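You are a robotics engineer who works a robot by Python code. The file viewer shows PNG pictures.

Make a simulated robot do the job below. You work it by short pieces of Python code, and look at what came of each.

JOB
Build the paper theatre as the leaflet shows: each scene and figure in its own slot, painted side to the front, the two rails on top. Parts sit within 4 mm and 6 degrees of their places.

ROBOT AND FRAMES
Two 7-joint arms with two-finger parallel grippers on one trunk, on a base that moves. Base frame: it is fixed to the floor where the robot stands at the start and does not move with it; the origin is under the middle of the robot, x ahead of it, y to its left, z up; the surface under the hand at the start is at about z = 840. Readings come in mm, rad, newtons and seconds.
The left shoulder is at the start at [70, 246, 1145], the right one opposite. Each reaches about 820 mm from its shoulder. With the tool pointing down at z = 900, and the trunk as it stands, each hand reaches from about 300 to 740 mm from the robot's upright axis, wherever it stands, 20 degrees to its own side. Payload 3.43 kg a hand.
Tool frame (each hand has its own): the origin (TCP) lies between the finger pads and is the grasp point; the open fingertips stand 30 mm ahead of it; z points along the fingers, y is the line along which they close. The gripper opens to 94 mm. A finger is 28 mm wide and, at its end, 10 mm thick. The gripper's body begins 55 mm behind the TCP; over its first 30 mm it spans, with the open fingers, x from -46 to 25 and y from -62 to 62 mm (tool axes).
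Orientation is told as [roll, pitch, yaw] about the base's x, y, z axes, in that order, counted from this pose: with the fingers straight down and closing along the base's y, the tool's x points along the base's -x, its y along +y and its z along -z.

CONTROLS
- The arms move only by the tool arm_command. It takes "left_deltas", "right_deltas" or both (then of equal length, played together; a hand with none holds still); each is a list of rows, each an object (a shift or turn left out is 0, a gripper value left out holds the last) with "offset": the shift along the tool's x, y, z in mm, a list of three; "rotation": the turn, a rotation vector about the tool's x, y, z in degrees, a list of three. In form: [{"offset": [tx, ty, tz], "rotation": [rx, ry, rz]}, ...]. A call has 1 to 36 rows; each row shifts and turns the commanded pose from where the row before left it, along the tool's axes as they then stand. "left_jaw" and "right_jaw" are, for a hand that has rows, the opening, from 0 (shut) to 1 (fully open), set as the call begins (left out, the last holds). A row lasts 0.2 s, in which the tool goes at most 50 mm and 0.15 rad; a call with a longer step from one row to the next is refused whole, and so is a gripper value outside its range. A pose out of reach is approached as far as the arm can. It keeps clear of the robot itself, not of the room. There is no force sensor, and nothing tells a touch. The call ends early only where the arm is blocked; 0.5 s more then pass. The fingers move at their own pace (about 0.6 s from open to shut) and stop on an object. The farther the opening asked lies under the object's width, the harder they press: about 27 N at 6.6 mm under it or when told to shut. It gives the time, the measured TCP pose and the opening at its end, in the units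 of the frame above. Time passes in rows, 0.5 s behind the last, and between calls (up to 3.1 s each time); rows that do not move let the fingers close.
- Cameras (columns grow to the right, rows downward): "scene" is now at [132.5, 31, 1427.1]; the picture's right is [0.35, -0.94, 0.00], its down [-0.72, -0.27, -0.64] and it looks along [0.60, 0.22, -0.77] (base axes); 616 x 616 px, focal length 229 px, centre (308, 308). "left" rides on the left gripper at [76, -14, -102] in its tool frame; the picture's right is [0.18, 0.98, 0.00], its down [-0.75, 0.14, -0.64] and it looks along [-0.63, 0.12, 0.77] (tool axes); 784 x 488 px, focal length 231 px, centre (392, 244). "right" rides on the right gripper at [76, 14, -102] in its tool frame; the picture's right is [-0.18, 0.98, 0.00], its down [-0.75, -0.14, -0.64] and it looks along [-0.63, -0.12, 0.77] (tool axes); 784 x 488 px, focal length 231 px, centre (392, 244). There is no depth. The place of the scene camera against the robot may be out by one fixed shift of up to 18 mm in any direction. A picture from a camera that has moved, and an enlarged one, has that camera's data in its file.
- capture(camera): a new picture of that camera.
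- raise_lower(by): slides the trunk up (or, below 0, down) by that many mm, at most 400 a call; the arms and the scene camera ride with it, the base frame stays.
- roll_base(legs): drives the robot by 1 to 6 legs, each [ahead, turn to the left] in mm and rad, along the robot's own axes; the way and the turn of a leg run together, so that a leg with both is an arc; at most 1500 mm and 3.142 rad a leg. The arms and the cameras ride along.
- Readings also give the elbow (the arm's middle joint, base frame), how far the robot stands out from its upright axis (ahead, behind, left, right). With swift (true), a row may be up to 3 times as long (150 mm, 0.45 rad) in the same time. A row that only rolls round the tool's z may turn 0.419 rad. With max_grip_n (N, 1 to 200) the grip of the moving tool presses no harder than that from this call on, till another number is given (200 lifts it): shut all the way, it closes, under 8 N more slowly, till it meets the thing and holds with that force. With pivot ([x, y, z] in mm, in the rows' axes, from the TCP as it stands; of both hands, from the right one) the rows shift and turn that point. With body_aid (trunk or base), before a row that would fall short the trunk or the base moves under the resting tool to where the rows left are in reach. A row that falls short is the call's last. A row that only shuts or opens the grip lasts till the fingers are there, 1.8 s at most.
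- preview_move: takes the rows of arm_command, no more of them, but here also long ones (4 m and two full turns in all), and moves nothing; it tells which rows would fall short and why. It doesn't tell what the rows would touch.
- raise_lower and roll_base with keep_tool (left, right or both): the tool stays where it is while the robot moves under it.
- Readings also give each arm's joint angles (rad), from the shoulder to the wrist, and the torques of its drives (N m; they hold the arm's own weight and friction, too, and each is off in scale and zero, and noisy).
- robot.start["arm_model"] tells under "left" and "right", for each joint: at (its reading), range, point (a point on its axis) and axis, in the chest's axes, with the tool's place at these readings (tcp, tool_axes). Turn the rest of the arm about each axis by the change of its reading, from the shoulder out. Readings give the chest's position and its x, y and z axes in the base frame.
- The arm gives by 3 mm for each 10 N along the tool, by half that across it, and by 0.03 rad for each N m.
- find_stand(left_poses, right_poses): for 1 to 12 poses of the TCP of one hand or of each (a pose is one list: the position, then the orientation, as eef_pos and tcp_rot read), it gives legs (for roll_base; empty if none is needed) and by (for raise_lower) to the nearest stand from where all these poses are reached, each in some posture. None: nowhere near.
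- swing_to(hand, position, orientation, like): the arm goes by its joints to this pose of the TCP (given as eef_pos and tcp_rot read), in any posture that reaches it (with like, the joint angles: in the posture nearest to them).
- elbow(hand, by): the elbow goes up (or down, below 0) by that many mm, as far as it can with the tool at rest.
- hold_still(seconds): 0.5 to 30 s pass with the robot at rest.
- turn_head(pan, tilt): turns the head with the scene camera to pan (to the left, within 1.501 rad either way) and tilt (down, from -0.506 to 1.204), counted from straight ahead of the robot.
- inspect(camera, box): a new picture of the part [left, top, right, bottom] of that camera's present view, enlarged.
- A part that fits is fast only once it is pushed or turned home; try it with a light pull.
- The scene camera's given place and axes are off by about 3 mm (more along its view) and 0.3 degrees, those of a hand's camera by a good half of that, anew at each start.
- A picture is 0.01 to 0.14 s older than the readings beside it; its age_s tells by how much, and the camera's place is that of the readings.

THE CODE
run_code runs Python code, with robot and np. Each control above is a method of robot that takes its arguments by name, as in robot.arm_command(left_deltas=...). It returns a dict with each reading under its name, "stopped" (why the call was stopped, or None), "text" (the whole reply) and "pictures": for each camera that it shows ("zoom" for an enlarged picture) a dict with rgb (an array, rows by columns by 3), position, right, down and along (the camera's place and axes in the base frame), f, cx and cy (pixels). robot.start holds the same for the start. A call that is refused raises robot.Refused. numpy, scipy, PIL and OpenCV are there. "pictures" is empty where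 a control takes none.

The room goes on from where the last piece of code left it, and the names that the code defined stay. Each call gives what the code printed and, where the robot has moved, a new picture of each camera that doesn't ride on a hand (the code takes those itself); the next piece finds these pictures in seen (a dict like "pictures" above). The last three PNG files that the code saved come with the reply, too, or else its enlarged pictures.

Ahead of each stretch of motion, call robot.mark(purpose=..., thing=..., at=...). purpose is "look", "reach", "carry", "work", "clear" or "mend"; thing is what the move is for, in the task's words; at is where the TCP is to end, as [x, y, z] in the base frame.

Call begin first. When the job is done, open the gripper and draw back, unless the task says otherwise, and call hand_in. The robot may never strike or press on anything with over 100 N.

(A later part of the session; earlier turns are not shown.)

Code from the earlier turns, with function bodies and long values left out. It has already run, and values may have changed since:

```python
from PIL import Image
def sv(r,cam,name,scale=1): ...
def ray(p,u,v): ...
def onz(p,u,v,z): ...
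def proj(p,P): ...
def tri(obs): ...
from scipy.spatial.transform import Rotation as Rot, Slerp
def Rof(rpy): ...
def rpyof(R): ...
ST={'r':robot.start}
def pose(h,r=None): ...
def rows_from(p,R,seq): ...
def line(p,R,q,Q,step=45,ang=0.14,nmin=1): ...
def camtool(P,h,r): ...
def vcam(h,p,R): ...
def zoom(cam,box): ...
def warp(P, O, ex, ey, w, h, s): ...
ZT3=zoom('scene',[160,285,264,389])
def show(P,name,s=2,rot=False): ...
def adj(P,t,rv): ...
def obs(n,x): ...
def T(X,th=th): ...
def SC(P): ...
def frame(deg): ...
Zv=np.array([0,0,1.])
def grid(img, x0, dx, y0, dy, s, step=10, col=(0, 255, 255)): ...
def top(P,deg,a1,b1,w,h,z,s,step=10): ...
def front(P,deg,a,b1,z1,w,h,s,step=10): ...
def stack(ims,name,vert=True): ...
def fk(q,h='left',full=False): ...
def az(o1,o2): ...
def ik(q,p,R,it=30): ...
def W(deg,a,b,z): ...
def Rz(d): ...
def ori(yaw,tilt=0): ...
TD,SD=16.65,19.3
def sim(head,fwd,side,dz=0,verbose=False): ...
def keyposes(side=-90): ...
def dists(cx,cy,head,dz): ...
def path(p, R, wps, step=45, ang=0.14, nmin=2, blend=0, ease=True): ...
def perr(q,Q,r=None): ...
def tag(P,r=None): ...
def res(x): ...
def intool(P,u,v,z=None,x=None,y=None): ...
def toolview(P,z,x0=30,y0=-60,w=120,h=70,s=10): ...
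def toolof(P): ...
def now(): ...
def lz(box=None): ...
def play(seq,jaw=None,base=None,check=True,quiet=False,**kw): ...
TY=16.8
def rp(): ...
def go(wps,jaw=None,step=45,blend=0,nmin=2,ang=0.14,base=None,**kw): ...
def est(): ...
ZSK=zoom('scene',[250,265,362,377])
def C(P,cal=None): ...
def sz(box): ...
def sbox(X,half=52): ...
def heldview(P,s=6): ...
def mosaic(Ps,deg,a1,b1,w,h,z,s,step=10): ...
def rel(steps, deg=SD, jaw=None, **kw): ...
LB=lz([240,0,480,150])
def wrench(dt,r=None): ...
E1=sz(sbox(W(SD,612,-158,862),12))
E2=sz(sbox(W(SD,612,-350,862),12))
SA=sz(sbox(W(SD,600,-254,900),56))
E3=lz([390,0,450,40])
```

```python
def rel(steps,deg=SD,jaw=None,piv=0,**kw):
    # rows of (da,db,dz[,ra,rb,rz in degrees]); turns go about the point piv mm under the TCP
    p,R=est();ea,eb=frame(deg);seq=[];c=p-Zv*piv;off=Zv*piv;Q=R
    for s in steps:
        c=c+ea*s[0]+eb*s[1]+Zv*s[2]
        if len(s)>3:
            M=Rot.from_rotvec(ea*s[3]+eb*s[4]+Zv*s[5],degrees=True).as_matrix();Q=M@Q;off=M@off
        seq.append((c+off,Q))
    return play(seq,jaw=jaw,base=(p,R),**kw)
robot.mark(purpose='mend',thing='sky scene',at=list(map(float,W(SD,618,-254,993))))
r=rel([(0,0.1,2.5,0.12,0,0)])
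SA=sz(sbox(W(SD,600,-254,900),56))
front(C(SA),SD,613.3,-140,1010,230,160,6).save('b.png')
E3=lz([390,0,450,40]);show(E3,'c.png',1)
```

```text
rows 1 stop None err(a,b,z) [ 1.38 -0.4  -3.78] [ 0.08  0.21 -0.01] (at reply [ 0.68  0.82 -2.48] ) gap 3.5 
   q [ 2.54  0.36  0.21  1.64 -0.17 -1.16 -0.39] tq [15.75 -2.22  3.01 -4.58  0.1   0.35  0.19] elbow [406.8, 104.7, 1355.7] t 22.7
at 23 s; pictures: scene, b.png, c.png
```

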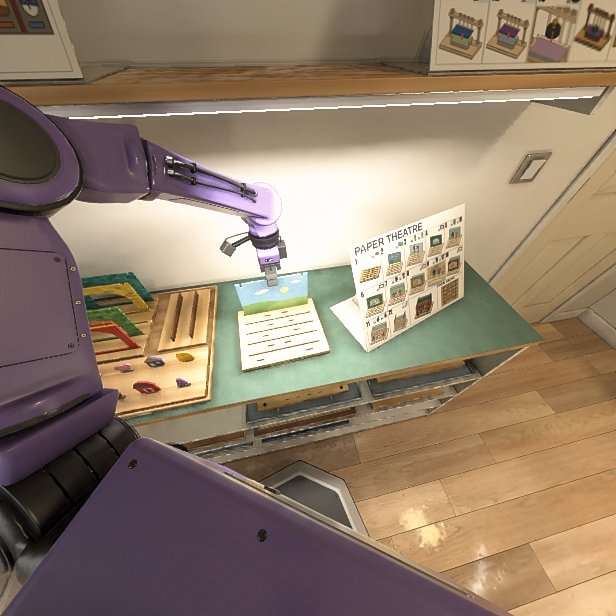

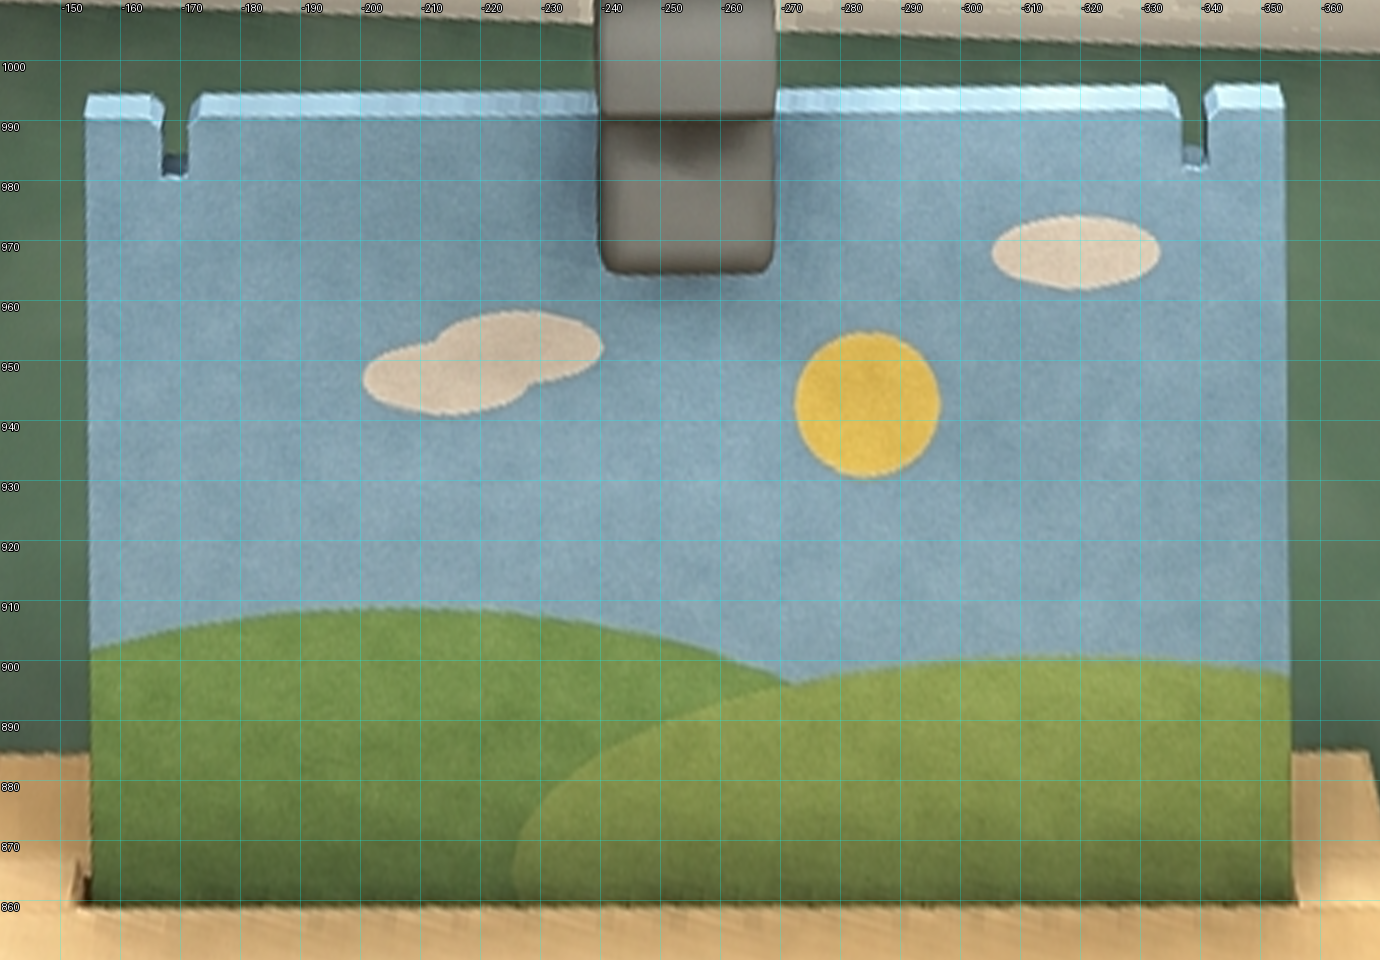

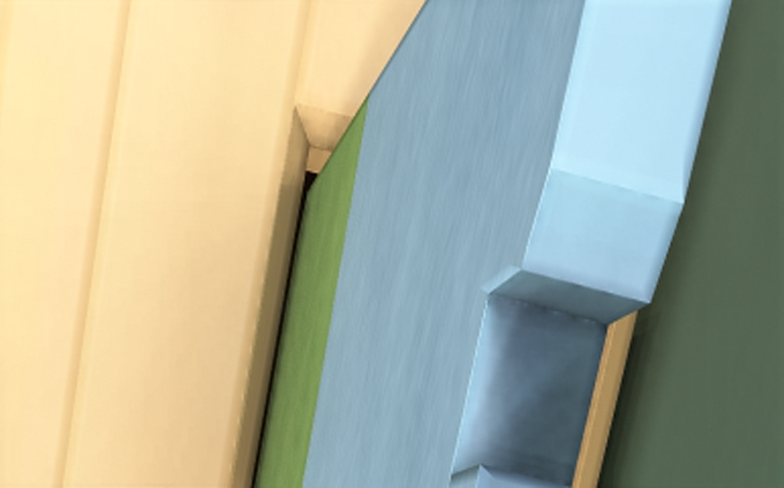

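```python
r=rel([(0,0.55,0.5,0.4,0,0),(0,0,0),(0,0,-3),(0,0,-3.5)])
SA=sz(sbox(W(SD,600,-254,900),56))
front(C(SA),SD,613.3,-140,1010,230,160,6).save('b.png')
E3=lz([390,0,450,40]);show(E3,'c.png',1)
```

```text
rows 4 stop None err(a,b,z) [-2.05 -0.87  1.02] [ 0.07 -0.09 -0.04] (at reply [ 0.15 -1.04  1.05] ) gap 3.5 
   q [ 2.54  0.35  0.2   1.65 -0.18 -1.15 -0.39] tq [17.86 -1.8   3.01 -5.   -0.15  0.15  0.07] elbow [406.0, 99.1, 1354.9] t 24.1
at 24 s; pictures: scene, b.png, c.png
```

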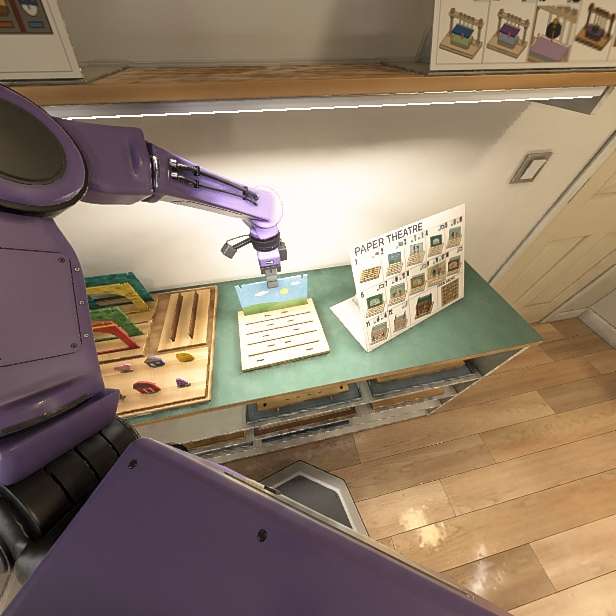

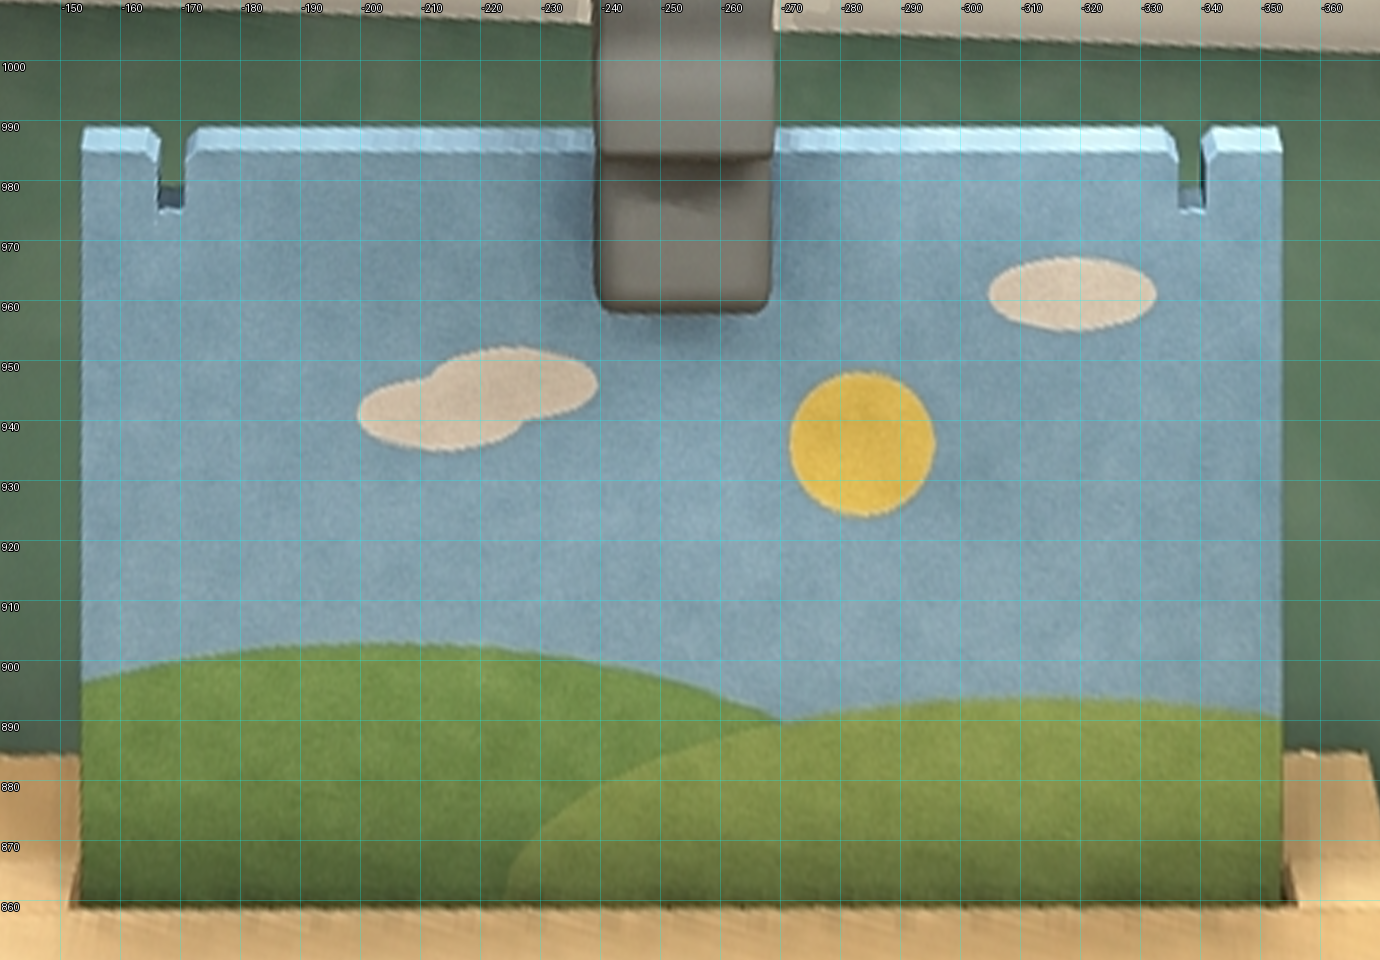

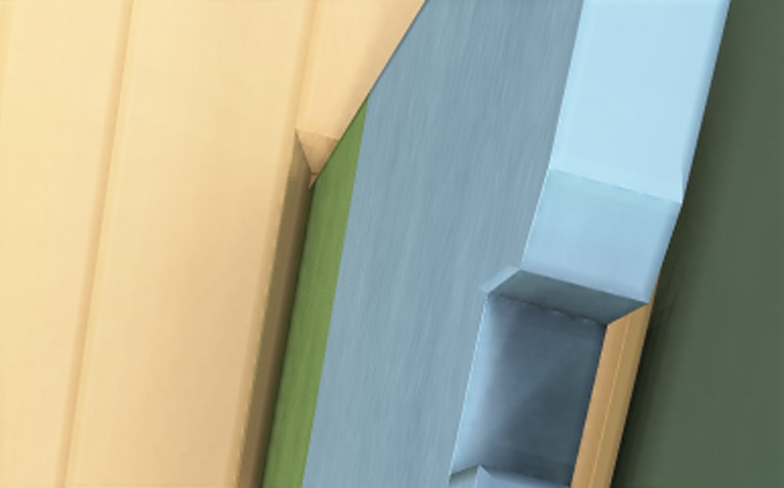

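```python
robot.mark(purpose='carry',thing='sky scene',at=list(map(float,W(SD,618,-254,993))))
r=rel([(0,-0.2,-3.5),(0,0,-2.5)])
SA=sz(sbox(W(SD,600,-254,900),56))
front(C(SA),SD,613.3,-140,1010,230,160,5).save('b.png')
print(T(est()[0],np.radians(SD)))
```

```text
rows 2 stop None err(a,b,z) [-0.26  1.33  2.05] [-0.21 -0.03  0.1 ] (at reply [-0.59  1.4   2.12] ) gap 3.5 
   q [ 2.53  0.35  0.2   1.65 -0.19 -1.13 -0.39] tq [15.91 -1.91  2.24 -4.06 -0.17  0.3   0.09] elbow [409.8, 99.2, 1351.8] t 24.9
[ 617.04 -253.57  994.17]
at 25 s; pictures: scene, b.png
```

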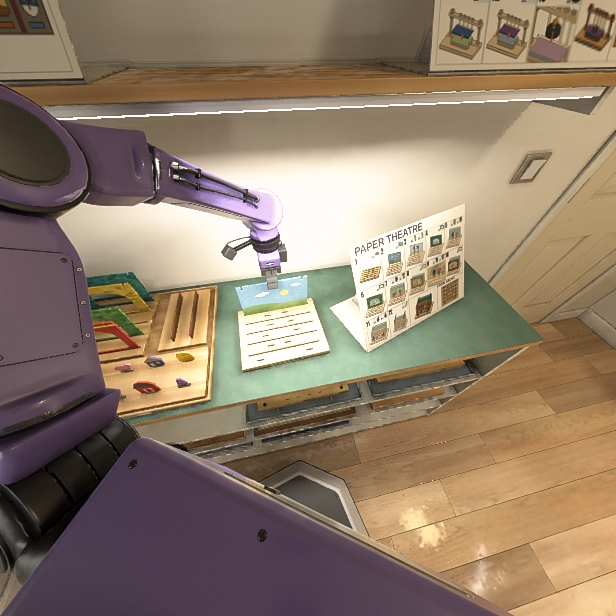

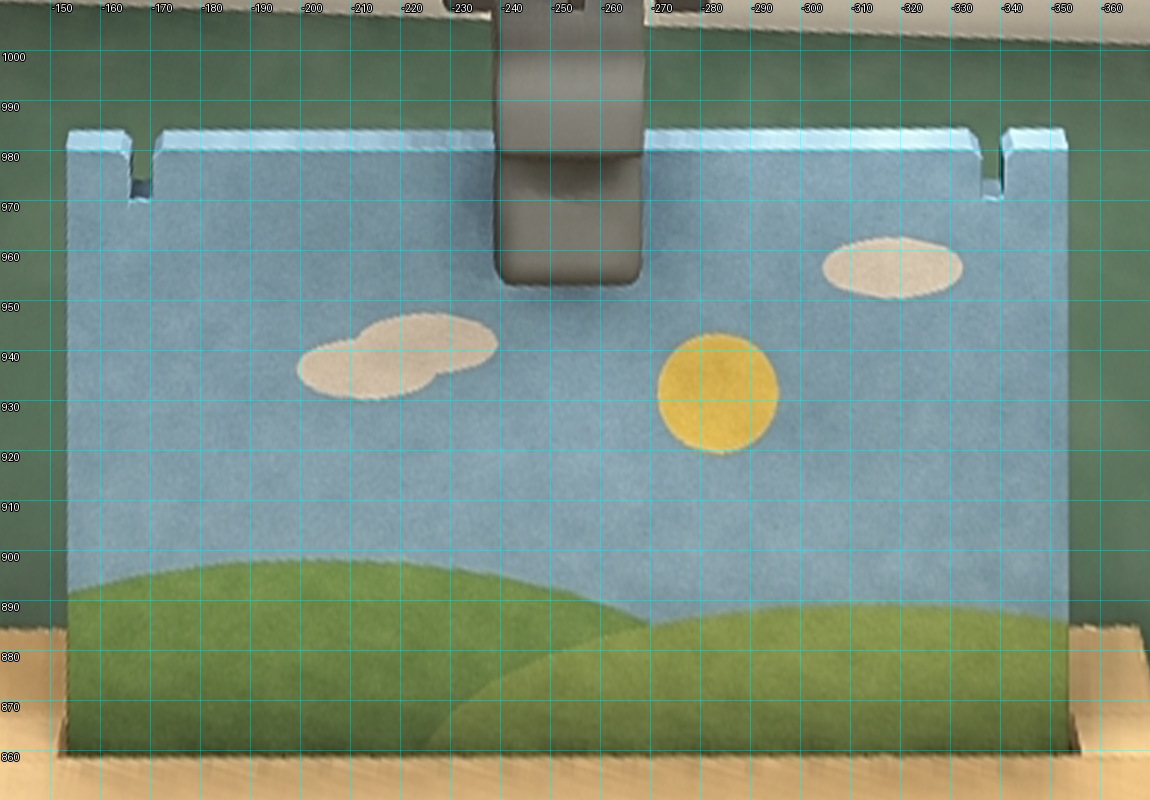

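```python
def figpose(deg,a,b,z,th=20,xc=-5,zc=22,back=0):
    R=ori(deg,th);return W(deg,a,b,z)-R@np.array([xc,0,zc+back]),R
def shoulder():
    r=ST['r'];return np.array(r['chest position'])+np.array(r['chest axes']).T@np.array([69.9,246.2,0])
def wd(seq): return [int(np.linalg.norm(p-R[:,2]*190-shoulder())) for p,R in seq]
p,R=ZSK['tool'];img=warp(C(ZSK),p+R@np.array([60,-20,-130]),-R[:,0],R[:,2],130,170,5);grid(img,60,-1,-130,1,5,10).save('a.png')
stack([front(C(ZT3),TY,426.3,370,945,230,95,6.5),front(C(ZT3),TY,498,370,945,230,95,6.5)],'b.png')
p,R=est()
hv=figpose(TY,428.5,252,905,back=35)
wps=[(p+Zv*45,R),(W(TY,560,-20,1050),ori(TY-50,3)),(W(TY,490,170,1030),ori(TY-15,14)),hv]
seq=path(p,R,wps,blend=25);print(len(seq),wd(seq))
print(robot.preview_move(left_deltas=rows_from(p,R,seq))['text'])
g=figpose(TY,428.5,252,905)
print(robot.preview_move(left_deltas=rows_from(p,R,seq+path(*hv,[g])))['text'])
```

```text
15 [470, 450, 422, 396, 373, 354, 335, 318, 306, 301, 300, 291, 283, 283, 284]
every row is in reach
every row is in reach
at 25 s; pictures: scene, a.png, b.png
```

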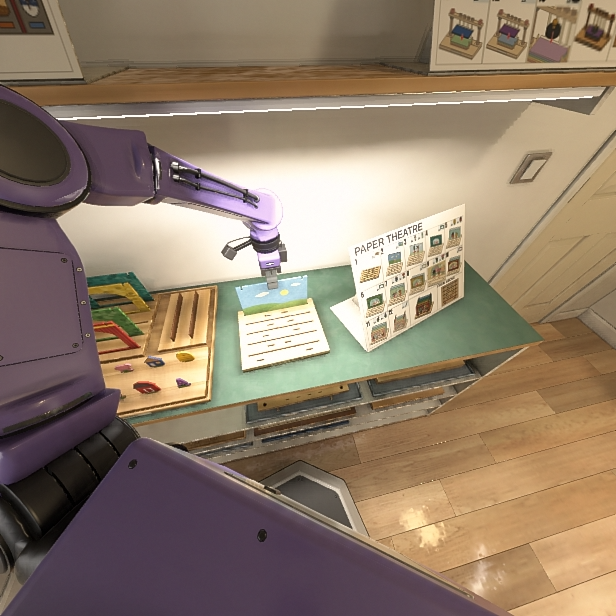

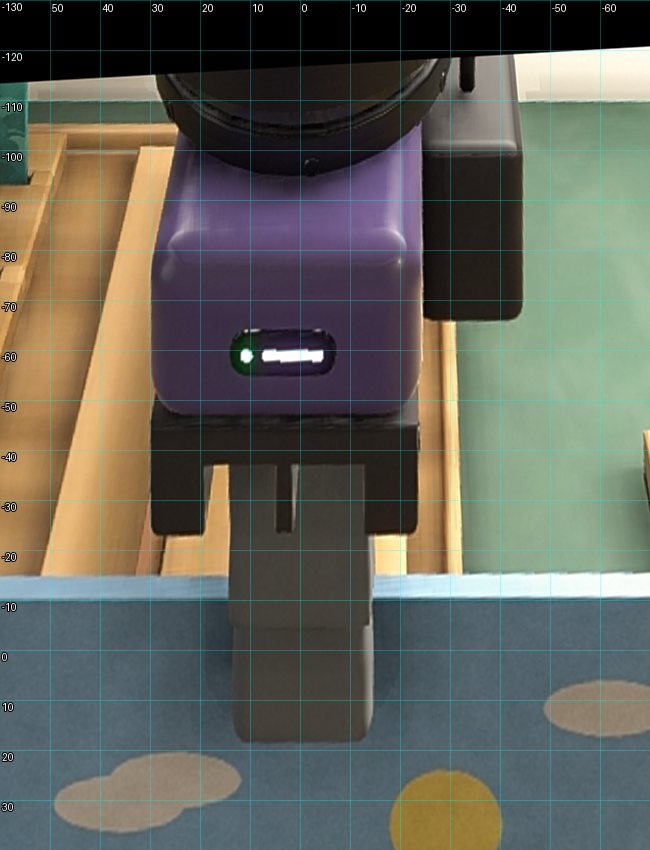

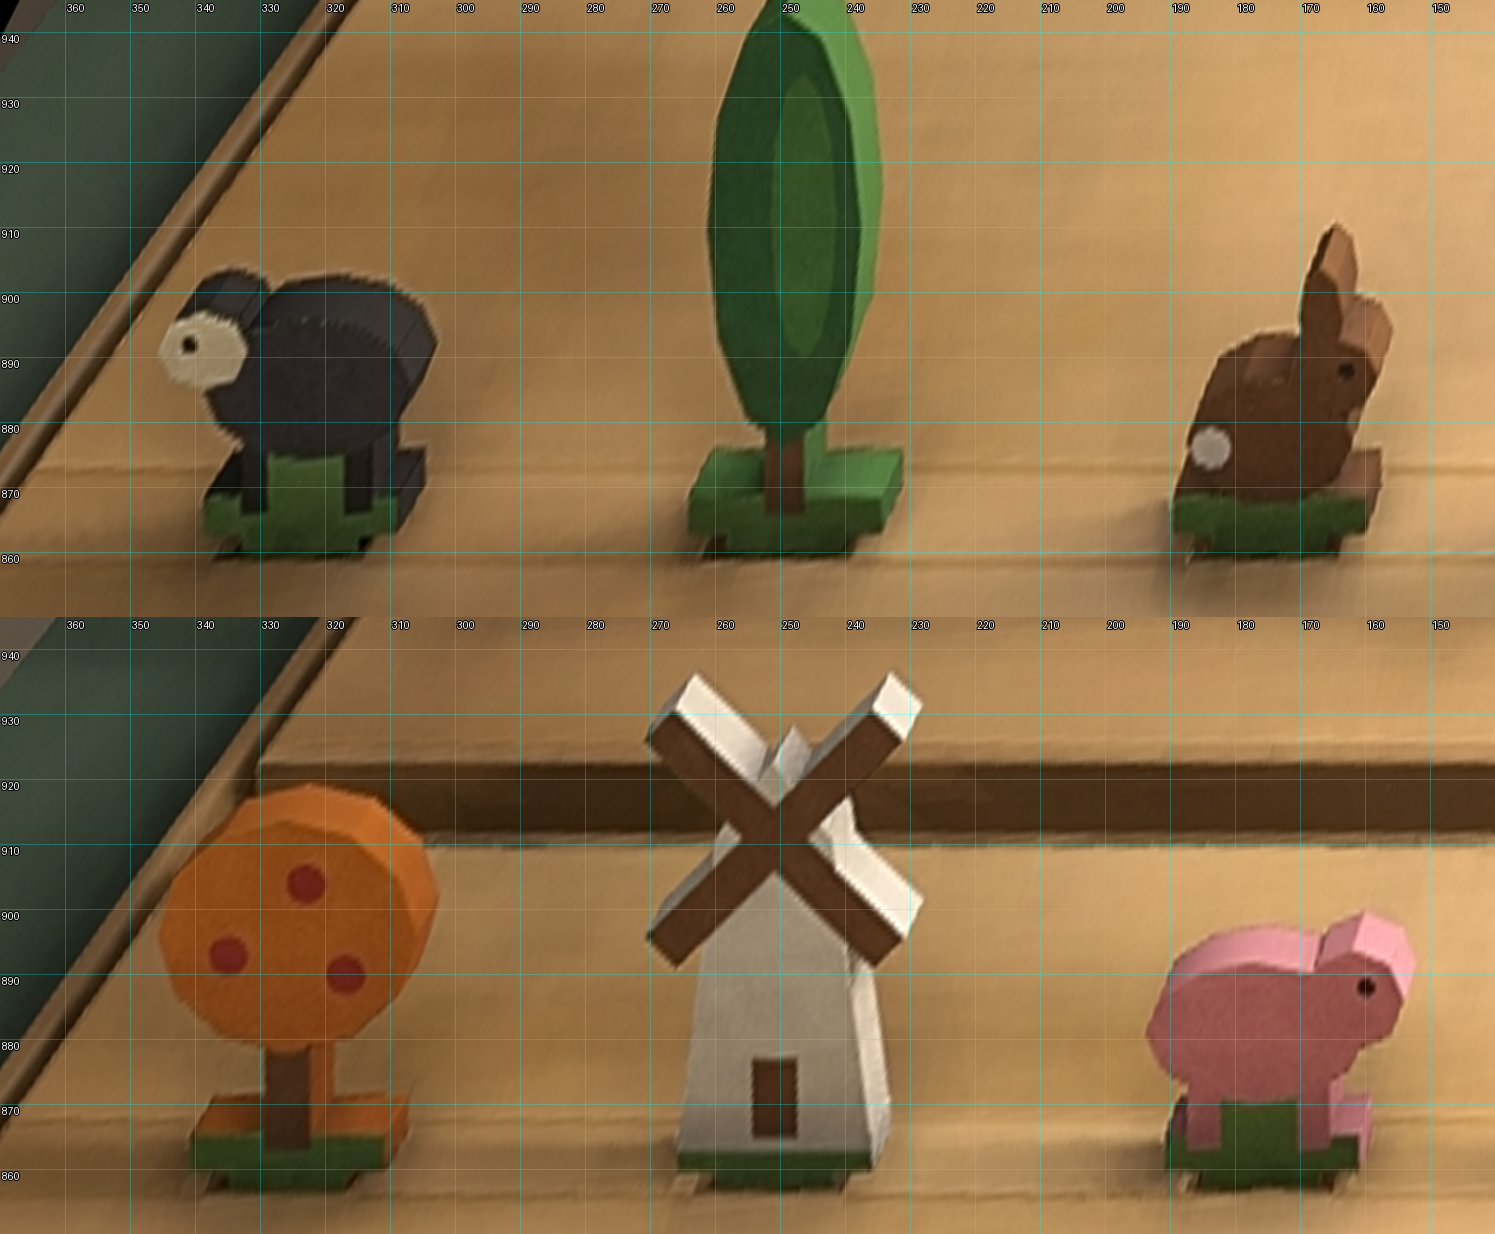

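```python
robot.mark(purpose='clear',thing='sky scene',at=list(map(float,est()[0]+Zv*45)))
r=rel([(0,0,1)],jaw=44)
p,R=est()
hv=figpose(TY,429,251,906,back=35)
robot.mark(purpose='reach',thing='poplar figure',at=list(map(float,figpose(TY,429,251,906)[0])))
r=go([(p+Zv*45,R),(W(TY,560,-20,1050),ori(TY-50,3)),(W(TY,490,170,1030),ori(TY-15,14)),hv],blend=25)
LA=lz();show(LA,'a.png',2,rot=True)
LB=lz([290,40,530,250]);show(LB,'b.png',2,rot=True)
```

```text
rows 1 stop None err(a,b,z) [ 1.58 -1.76 -1.85] [0.37 0.19 0.01] (at reply [ 0.27  1.05 -1.57] ) gap 43.5 
   q [ 2.52  0.35  0.2   1.65 -0.18 -1.14 -0.39] tq [17.74 -1.39  2.61 -4.86 -0.07  0.02  0.05] elbow [410.3, 98.7, 1350.2] t 25.9
rows 15 stop None err(a,b,z) [1.78 2.85 2.27] [-0.12 -0.31  0.04] (at reply [0.52 1.21 2.15] ) gap 43.5 
   q [ 2.7   0.3  -1.67  2.4   1.55 -0.95 -1.92] tq [ 3.05 -5.72 -3.84 -3.39  0.34  0.04  0.04] elbow [348.1, 136.5, 1387.9] t 29.8
at 30 s; pictures: scene, a.png, b.png
```

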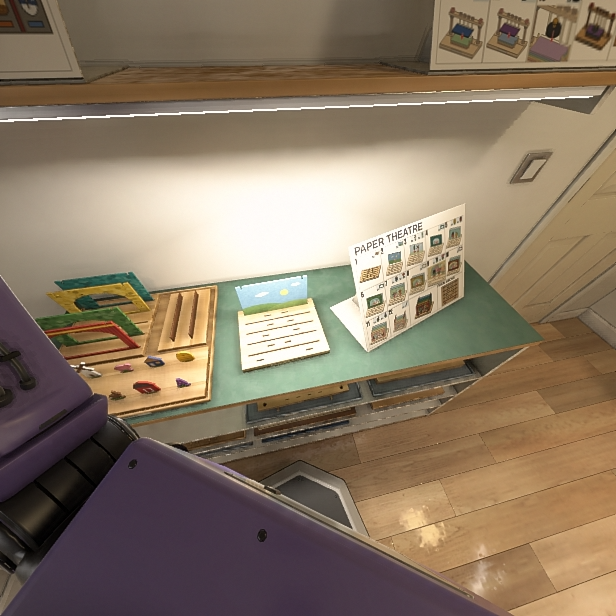

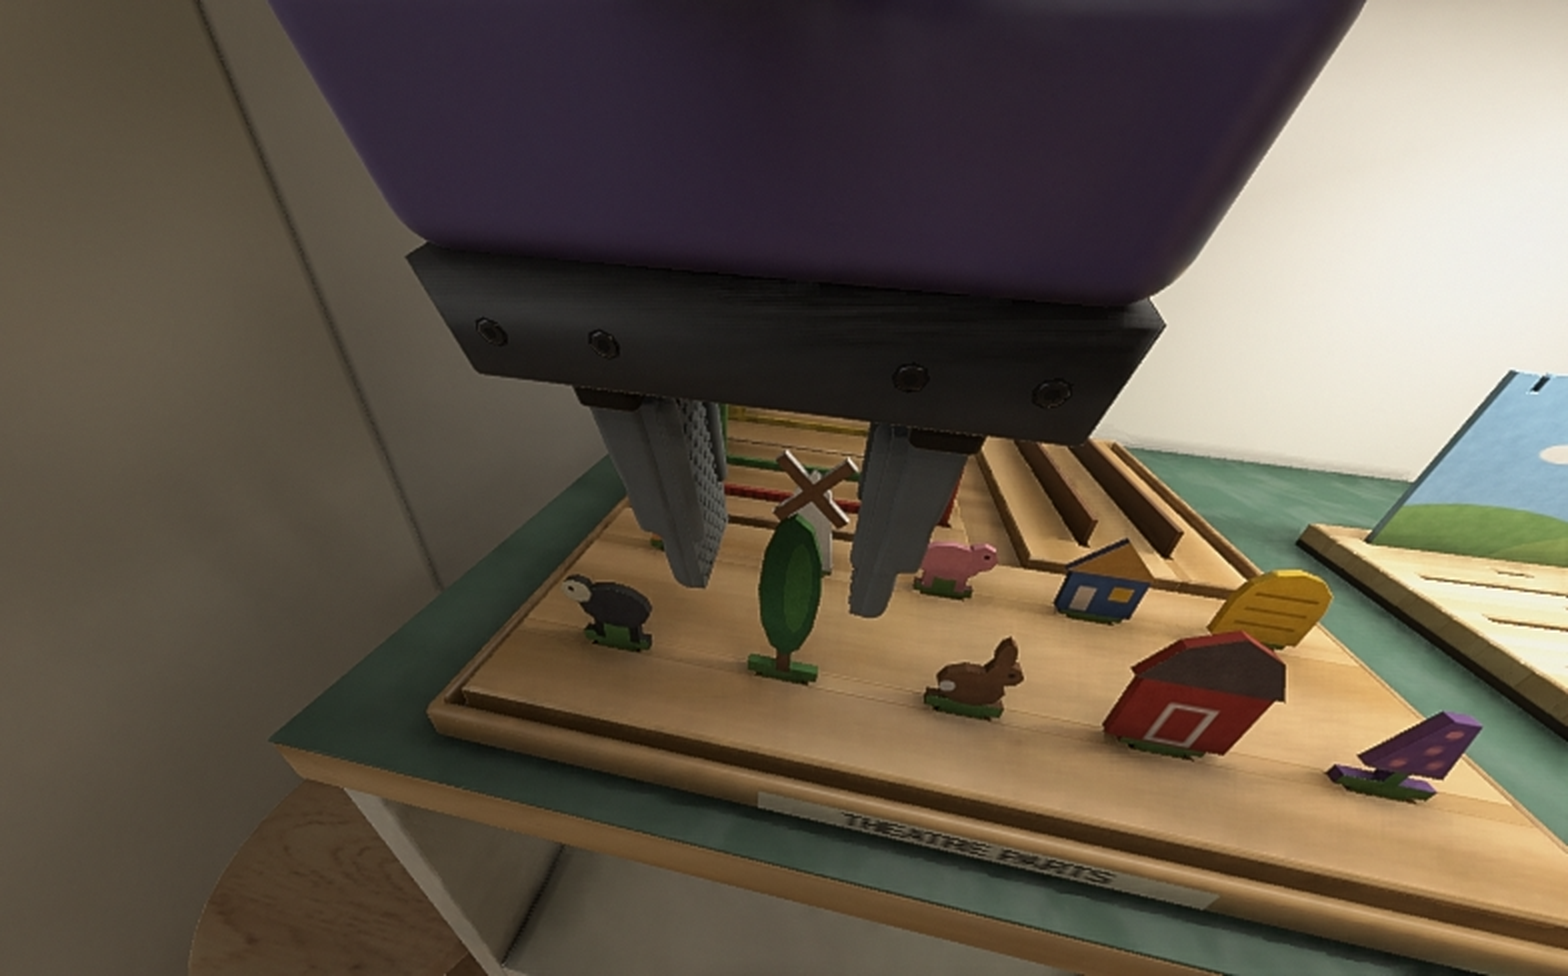

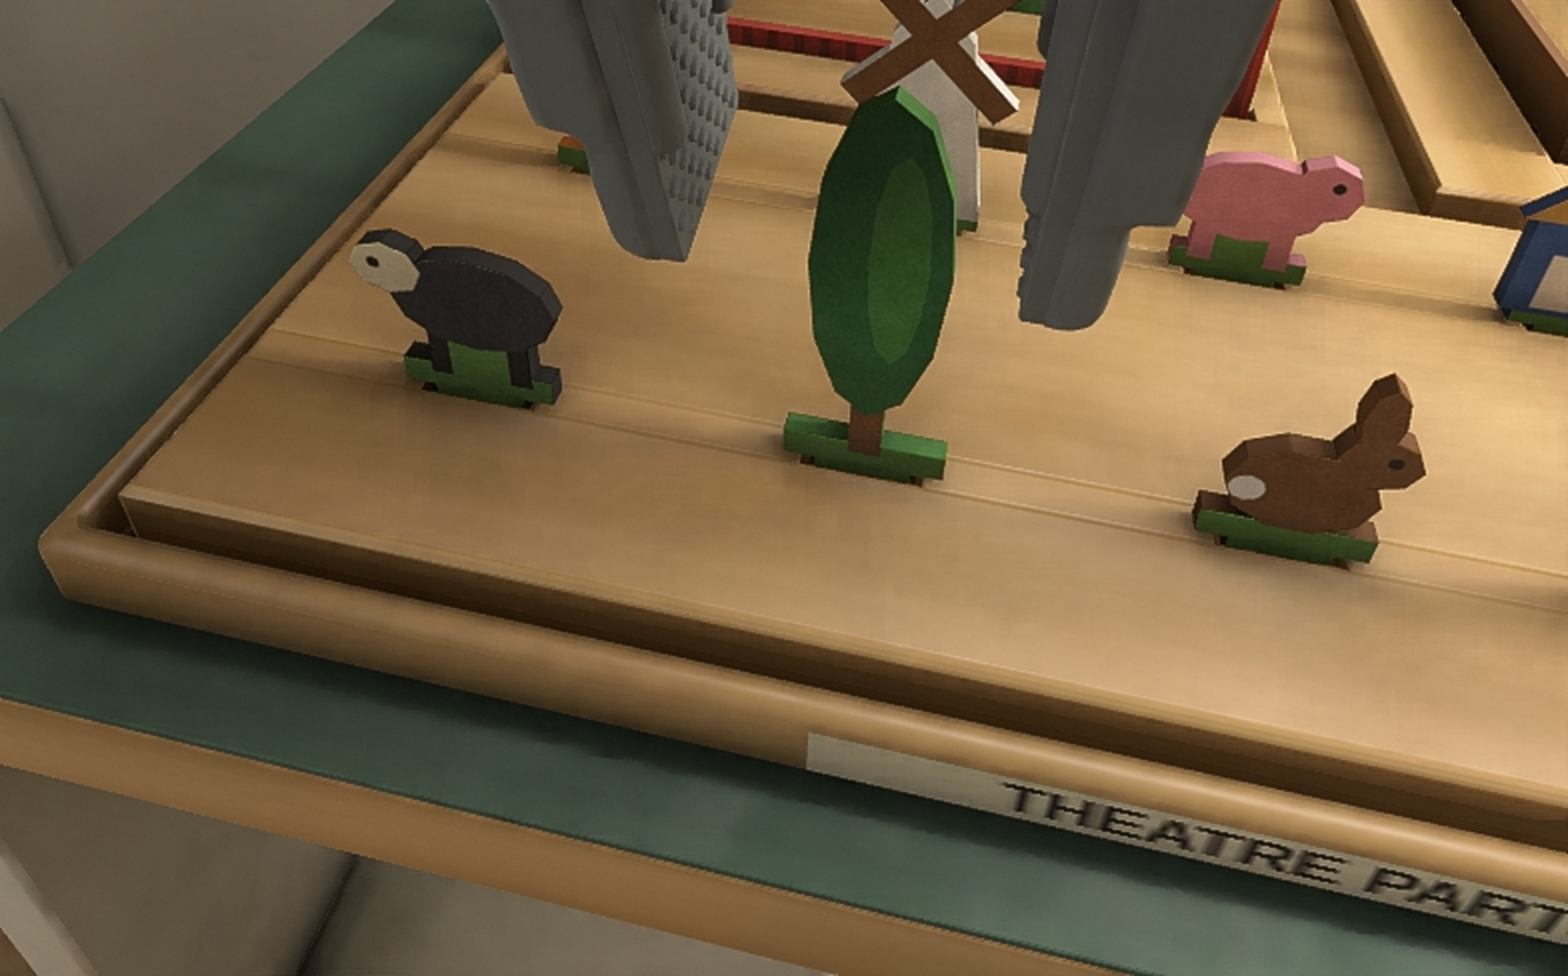

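```python
LC=lz([450,50,740,230])
mosaic([LB,LC],TY,540,385,390,160,857,4).save('a.png')
front(C(LB),TY,427.5,350,945,200,95,7.5).save('b.png')
print(T(LB['tool'][0],np.radians(TY)),T(C(LB)['position'],np.radians(TY)),np.degrees(rpyof(LB['tool'][1])),np.degrees(rpyof(rp()[1])))
```

```text
[406.52 253.89 960.12] [ 298.74  239.28 1029.12] [ -0.12 -20.32  16.88] [  0.11 -20.11  17.02]
at 30 s; pictures: a.png, b.png
```

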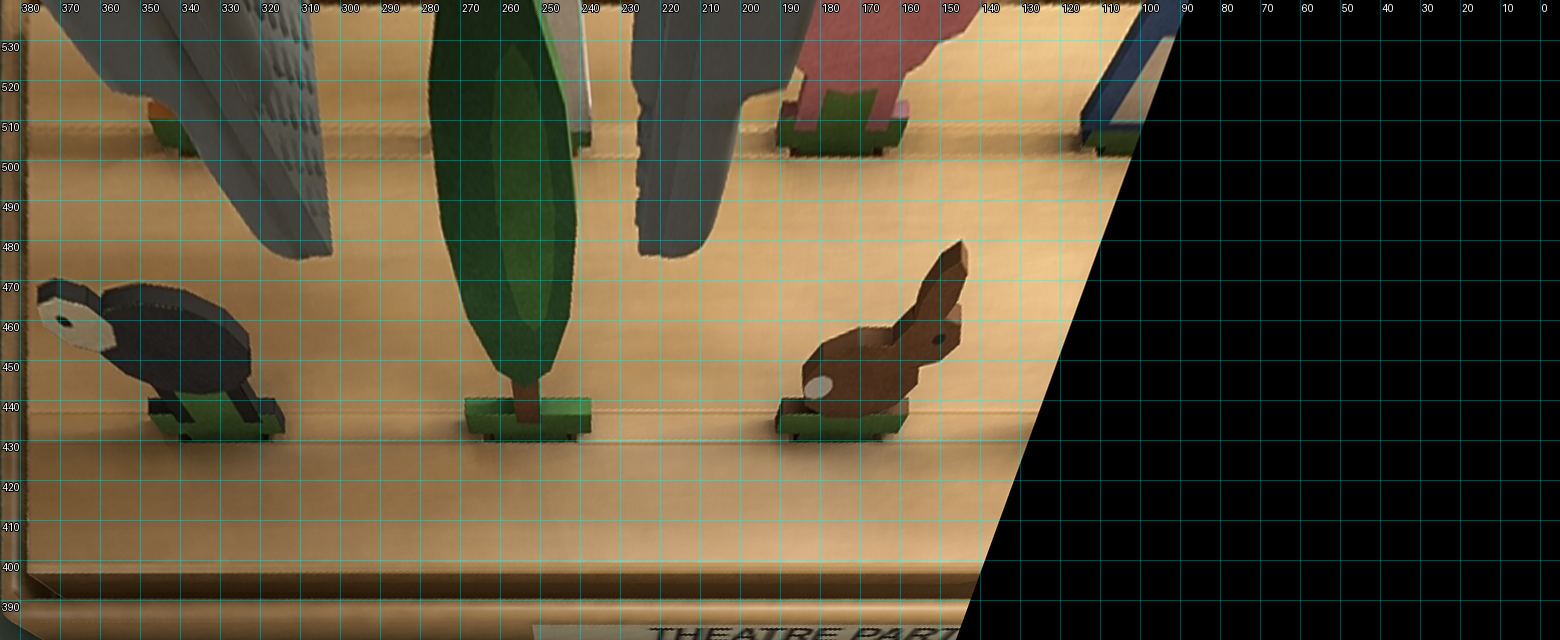

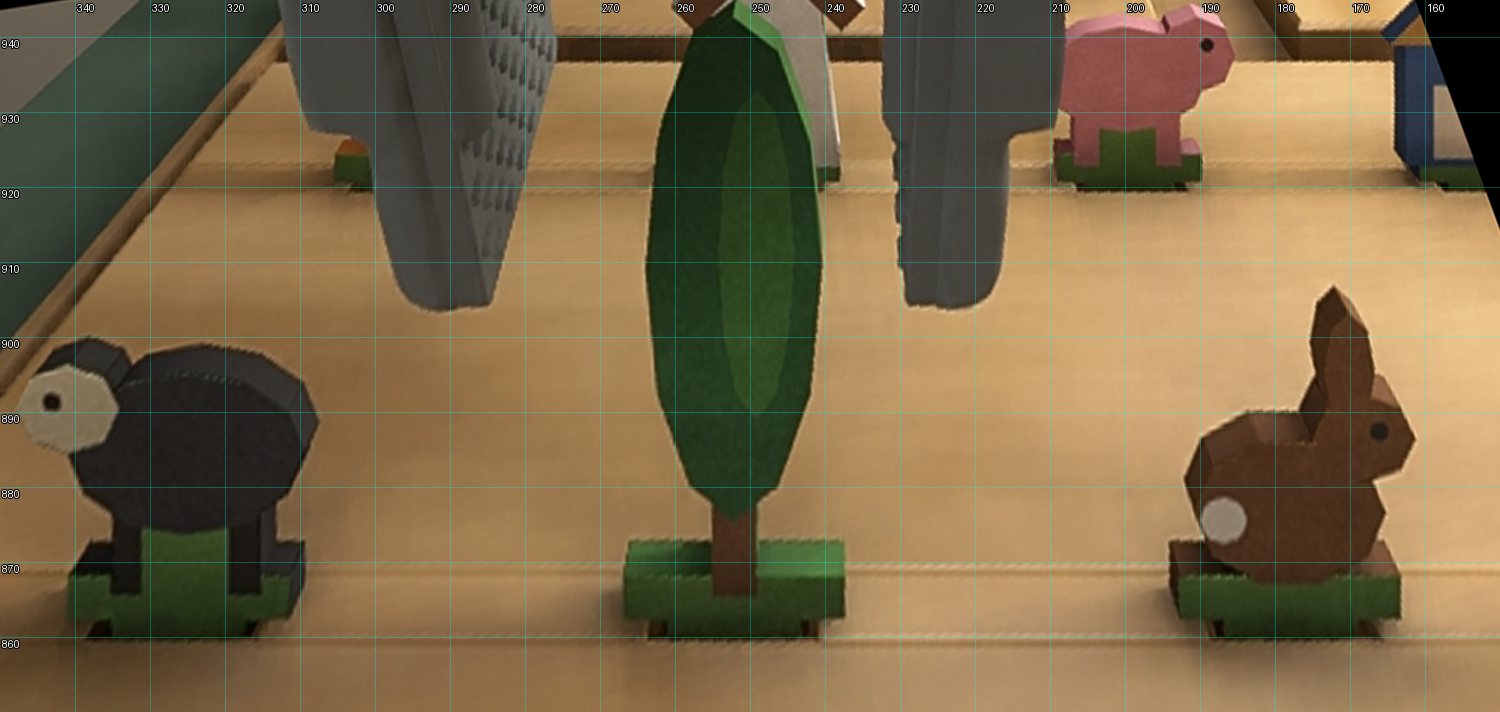

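```python
g=figpose(16.68,*T(W(TY,431.0,252.3,908.0),np.radians(16.68)))
r=go([g],jaw=32,step=14,base=LB['tool'])
LB=lz([290,40,530,250])
front(C(LB),TY,429,350,945,200,95,7.5).save('b.png')
print(T(LB['tool'][0],np.radians(TY)),T(C(LB)['position'],np.radians(TY)),np.degrees(rpyof(LB['tool'][1])),np.degrees(rpyof(rp()[1])))
```

```text
rows 4 stop None err(a,b,z) [-0.92 -1.4  -0.69] [0.13 0.17 0.18] (at reply [-2.14 -1.51 -0.86] ) gap 31.7 
   q [ 2.63  0.4  -1.57  2.37  1.71 -0.92 -2.02] tq [ 3.96 -5.99 -3.78 -2.65  0.3   0.01  0.06] elbow [366.6, 160.6, 1369.7] t 31.2
[417.88 250.91 926.27] [310.69 235.98 996.12] [  0.13 -19.83  16.81] [  0.06 -19.77  16.84]
at 31 s; pictures: scene, b.png
```

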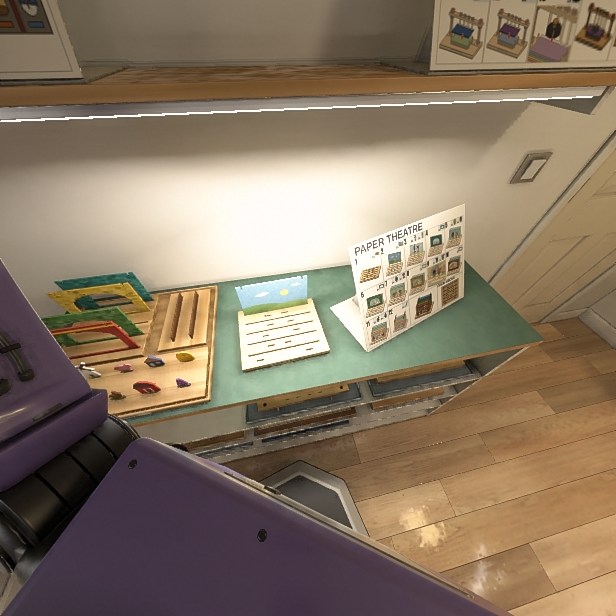

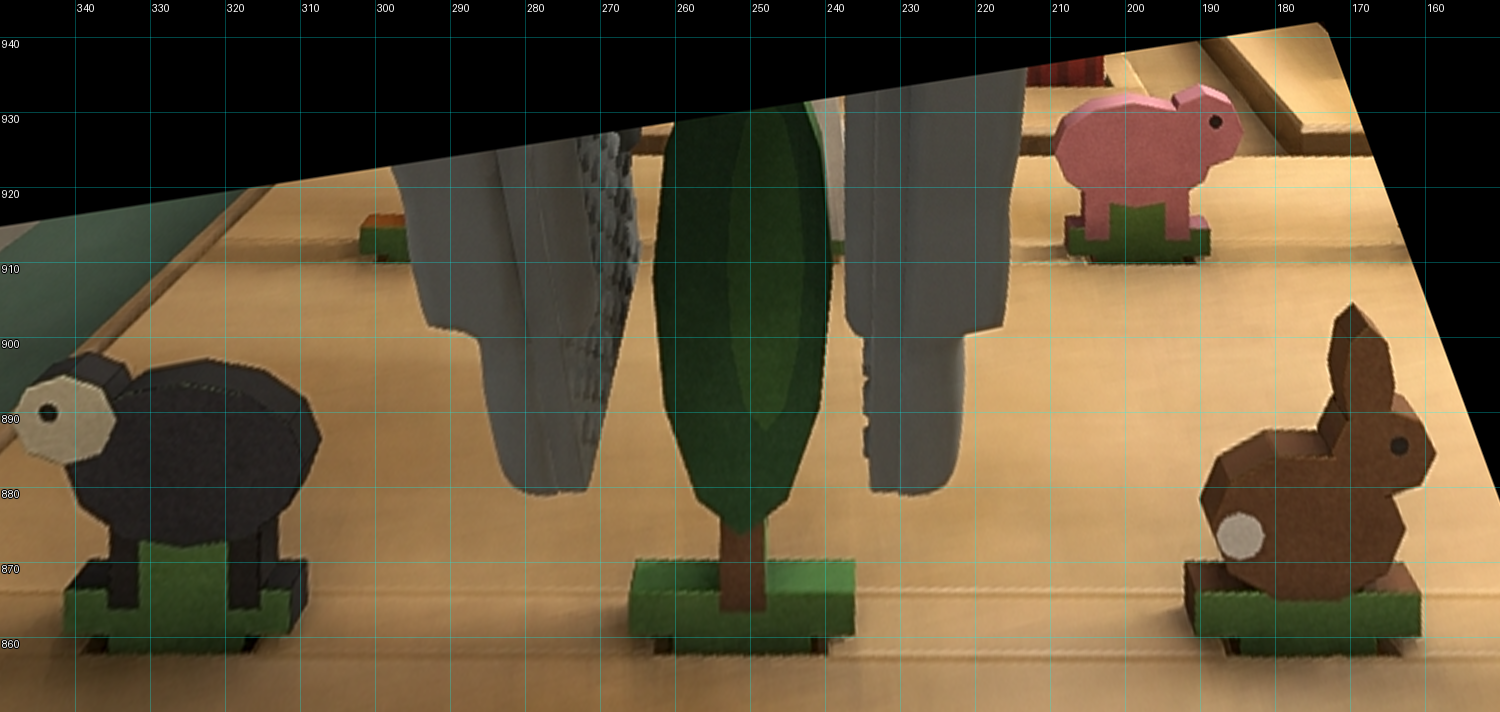

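```python
def figview(P,th=20,xc=-5,zc=22,y0=40,w=80,h0=35,h=110,s=9,off=-2):
    # the figure's front plane as it rides in the hand: columns = tool y, rows = height over the contact point
    p,R=P['tool'];t=np.radians(th);upv=R@np.array([-np.sin(t),0,-np.cos(t)]);av=R@np.array([-np.cos(t),0,np.sin(t)])
    O=p+R@np.array([xc,y0,zc])+upv*h0+av*off
    return grid(warp(C(P),O,-R[:,1],-upv,w,h,s),y0,-1,h0,-1,s,5)
FB=[330,90,470,260]
F0=lz(FB)
r=rel([(0,0,0)],jaw=0)
F1=lz(FB)
robot.mark(purpose='carry',thing='poplar figure',at=list(map(float,figpose(SD,600.3,-224,910)[0])))
r=rel([(0,0,6),(0,0,9),(0,0,10)])
F2=lz(FB)
stack([figview(P,y0=28,w=56) for P in (F0,F1,F2)],'a.png',vert=False)
```

```text
rows 1 stop None err(a,b,z) [ 0.54 -0.13 -0.03] [ 0.03 -0.03 -0.  ] (at reply [-0.67 -0.25 -0.29] ) gap 22.8 
   q [ 2.63  0.4  -1.57  2.37  1.71 -0.92 -2.02] tq [ 3.33 -6.48 -4.07 -2.85  0.19 -0.09  0.09] elbow [366.6, 160.6, 1369.7] t 32.1
rows 3 stop None err(a,b,z) [ 0.42 -1.76 -0.87] [0.08 0.03 0.05] (at reply [-1.57 -2.37  0.27] ) gap 22.8 
   q [ 2.63  0.32 -1.61  2.39  1.63 -0.96 -1.92] tq [ 3.23 -6.3  -4.34 -3.16  0.1  -0.16  0.13] elbow [367.0, 137.1, 1374.4] t 33.2
at 33 s; pictures: scene, a.png
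```

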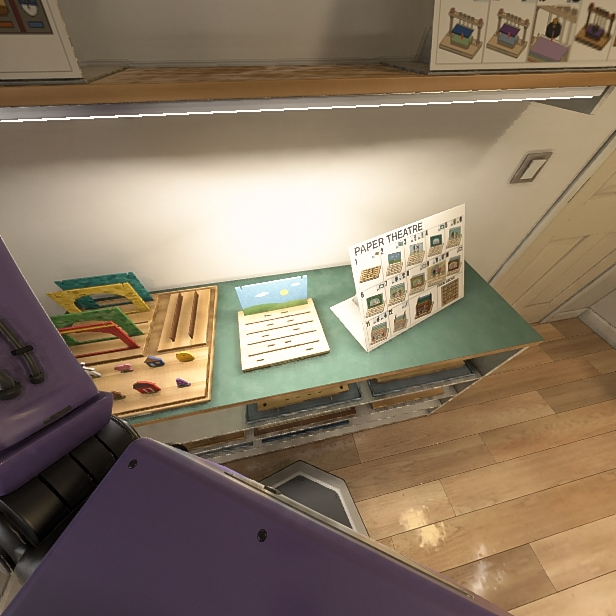

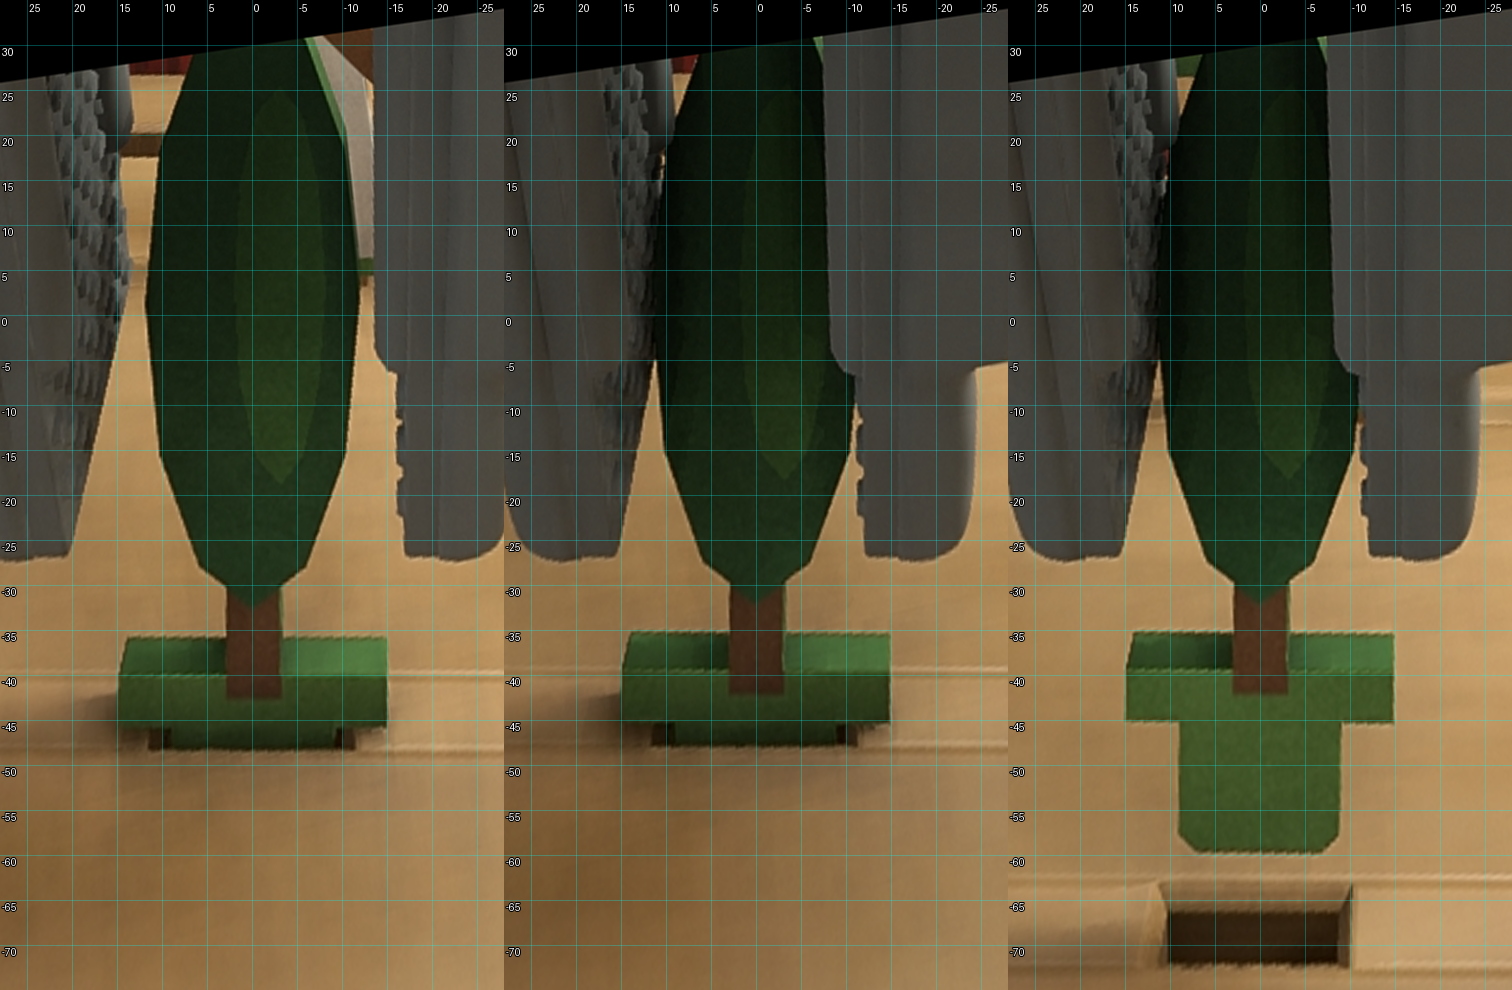

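```python
p,R=est()
wps=[figpose(TY,431,250,995),figpose(TY,510,150,1012),figpose(TY+1,590,20,1000),figpose(SD,588,-215,950),figpose(SD,599.8,-224.2,928)]
seq=path(p,R,wps,blend=25);print(len(seq),wd(seq))
r=play(seq,base=(p,R))
LB=lz([290,40,530,250]);F3=lz(FB)
mosaic([LB],SD,630,-140,200,130,862.4,7.5).save('a.png')
figview(F3,y0=35,w=70,h=120).save('b.png')
print(T(LB['tool'][0],np.radians(SD)),T(C(LB)['position'],np.radians(SD)),np.degrees(rpyof(LB['tool'][1])),np.degrees(rpyof(rp()[1])))
```

```text
14 [289, 288, 277, 273, 273, 277, 288, 299, 299, 305, 317, 335, 359, 370]
NOT MOVED: left hand would fall short: row 7, 11 (row 7: the arm would meet the robot's body; short by 30.0 mm and 0.0 rad; another posture of the arm reaches the last pose; with body_aid the robot looks for a place from which the rows are in reach)
Traceback (most recent call last):
  File "code45", line 5, in <module>
    r=play(seq,base=(p,R))
  File "code25", line 7, in play
    if not t.startswith('every'): print('NOT MOVED:',t);raise RuntimeError('out of reach')
                                                        ^^^^^^^^^^^^^^^^^^^^^^^^^^^^^^^^^^
RuntimeError: out of reach
at 33 s; pictures: scene
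```

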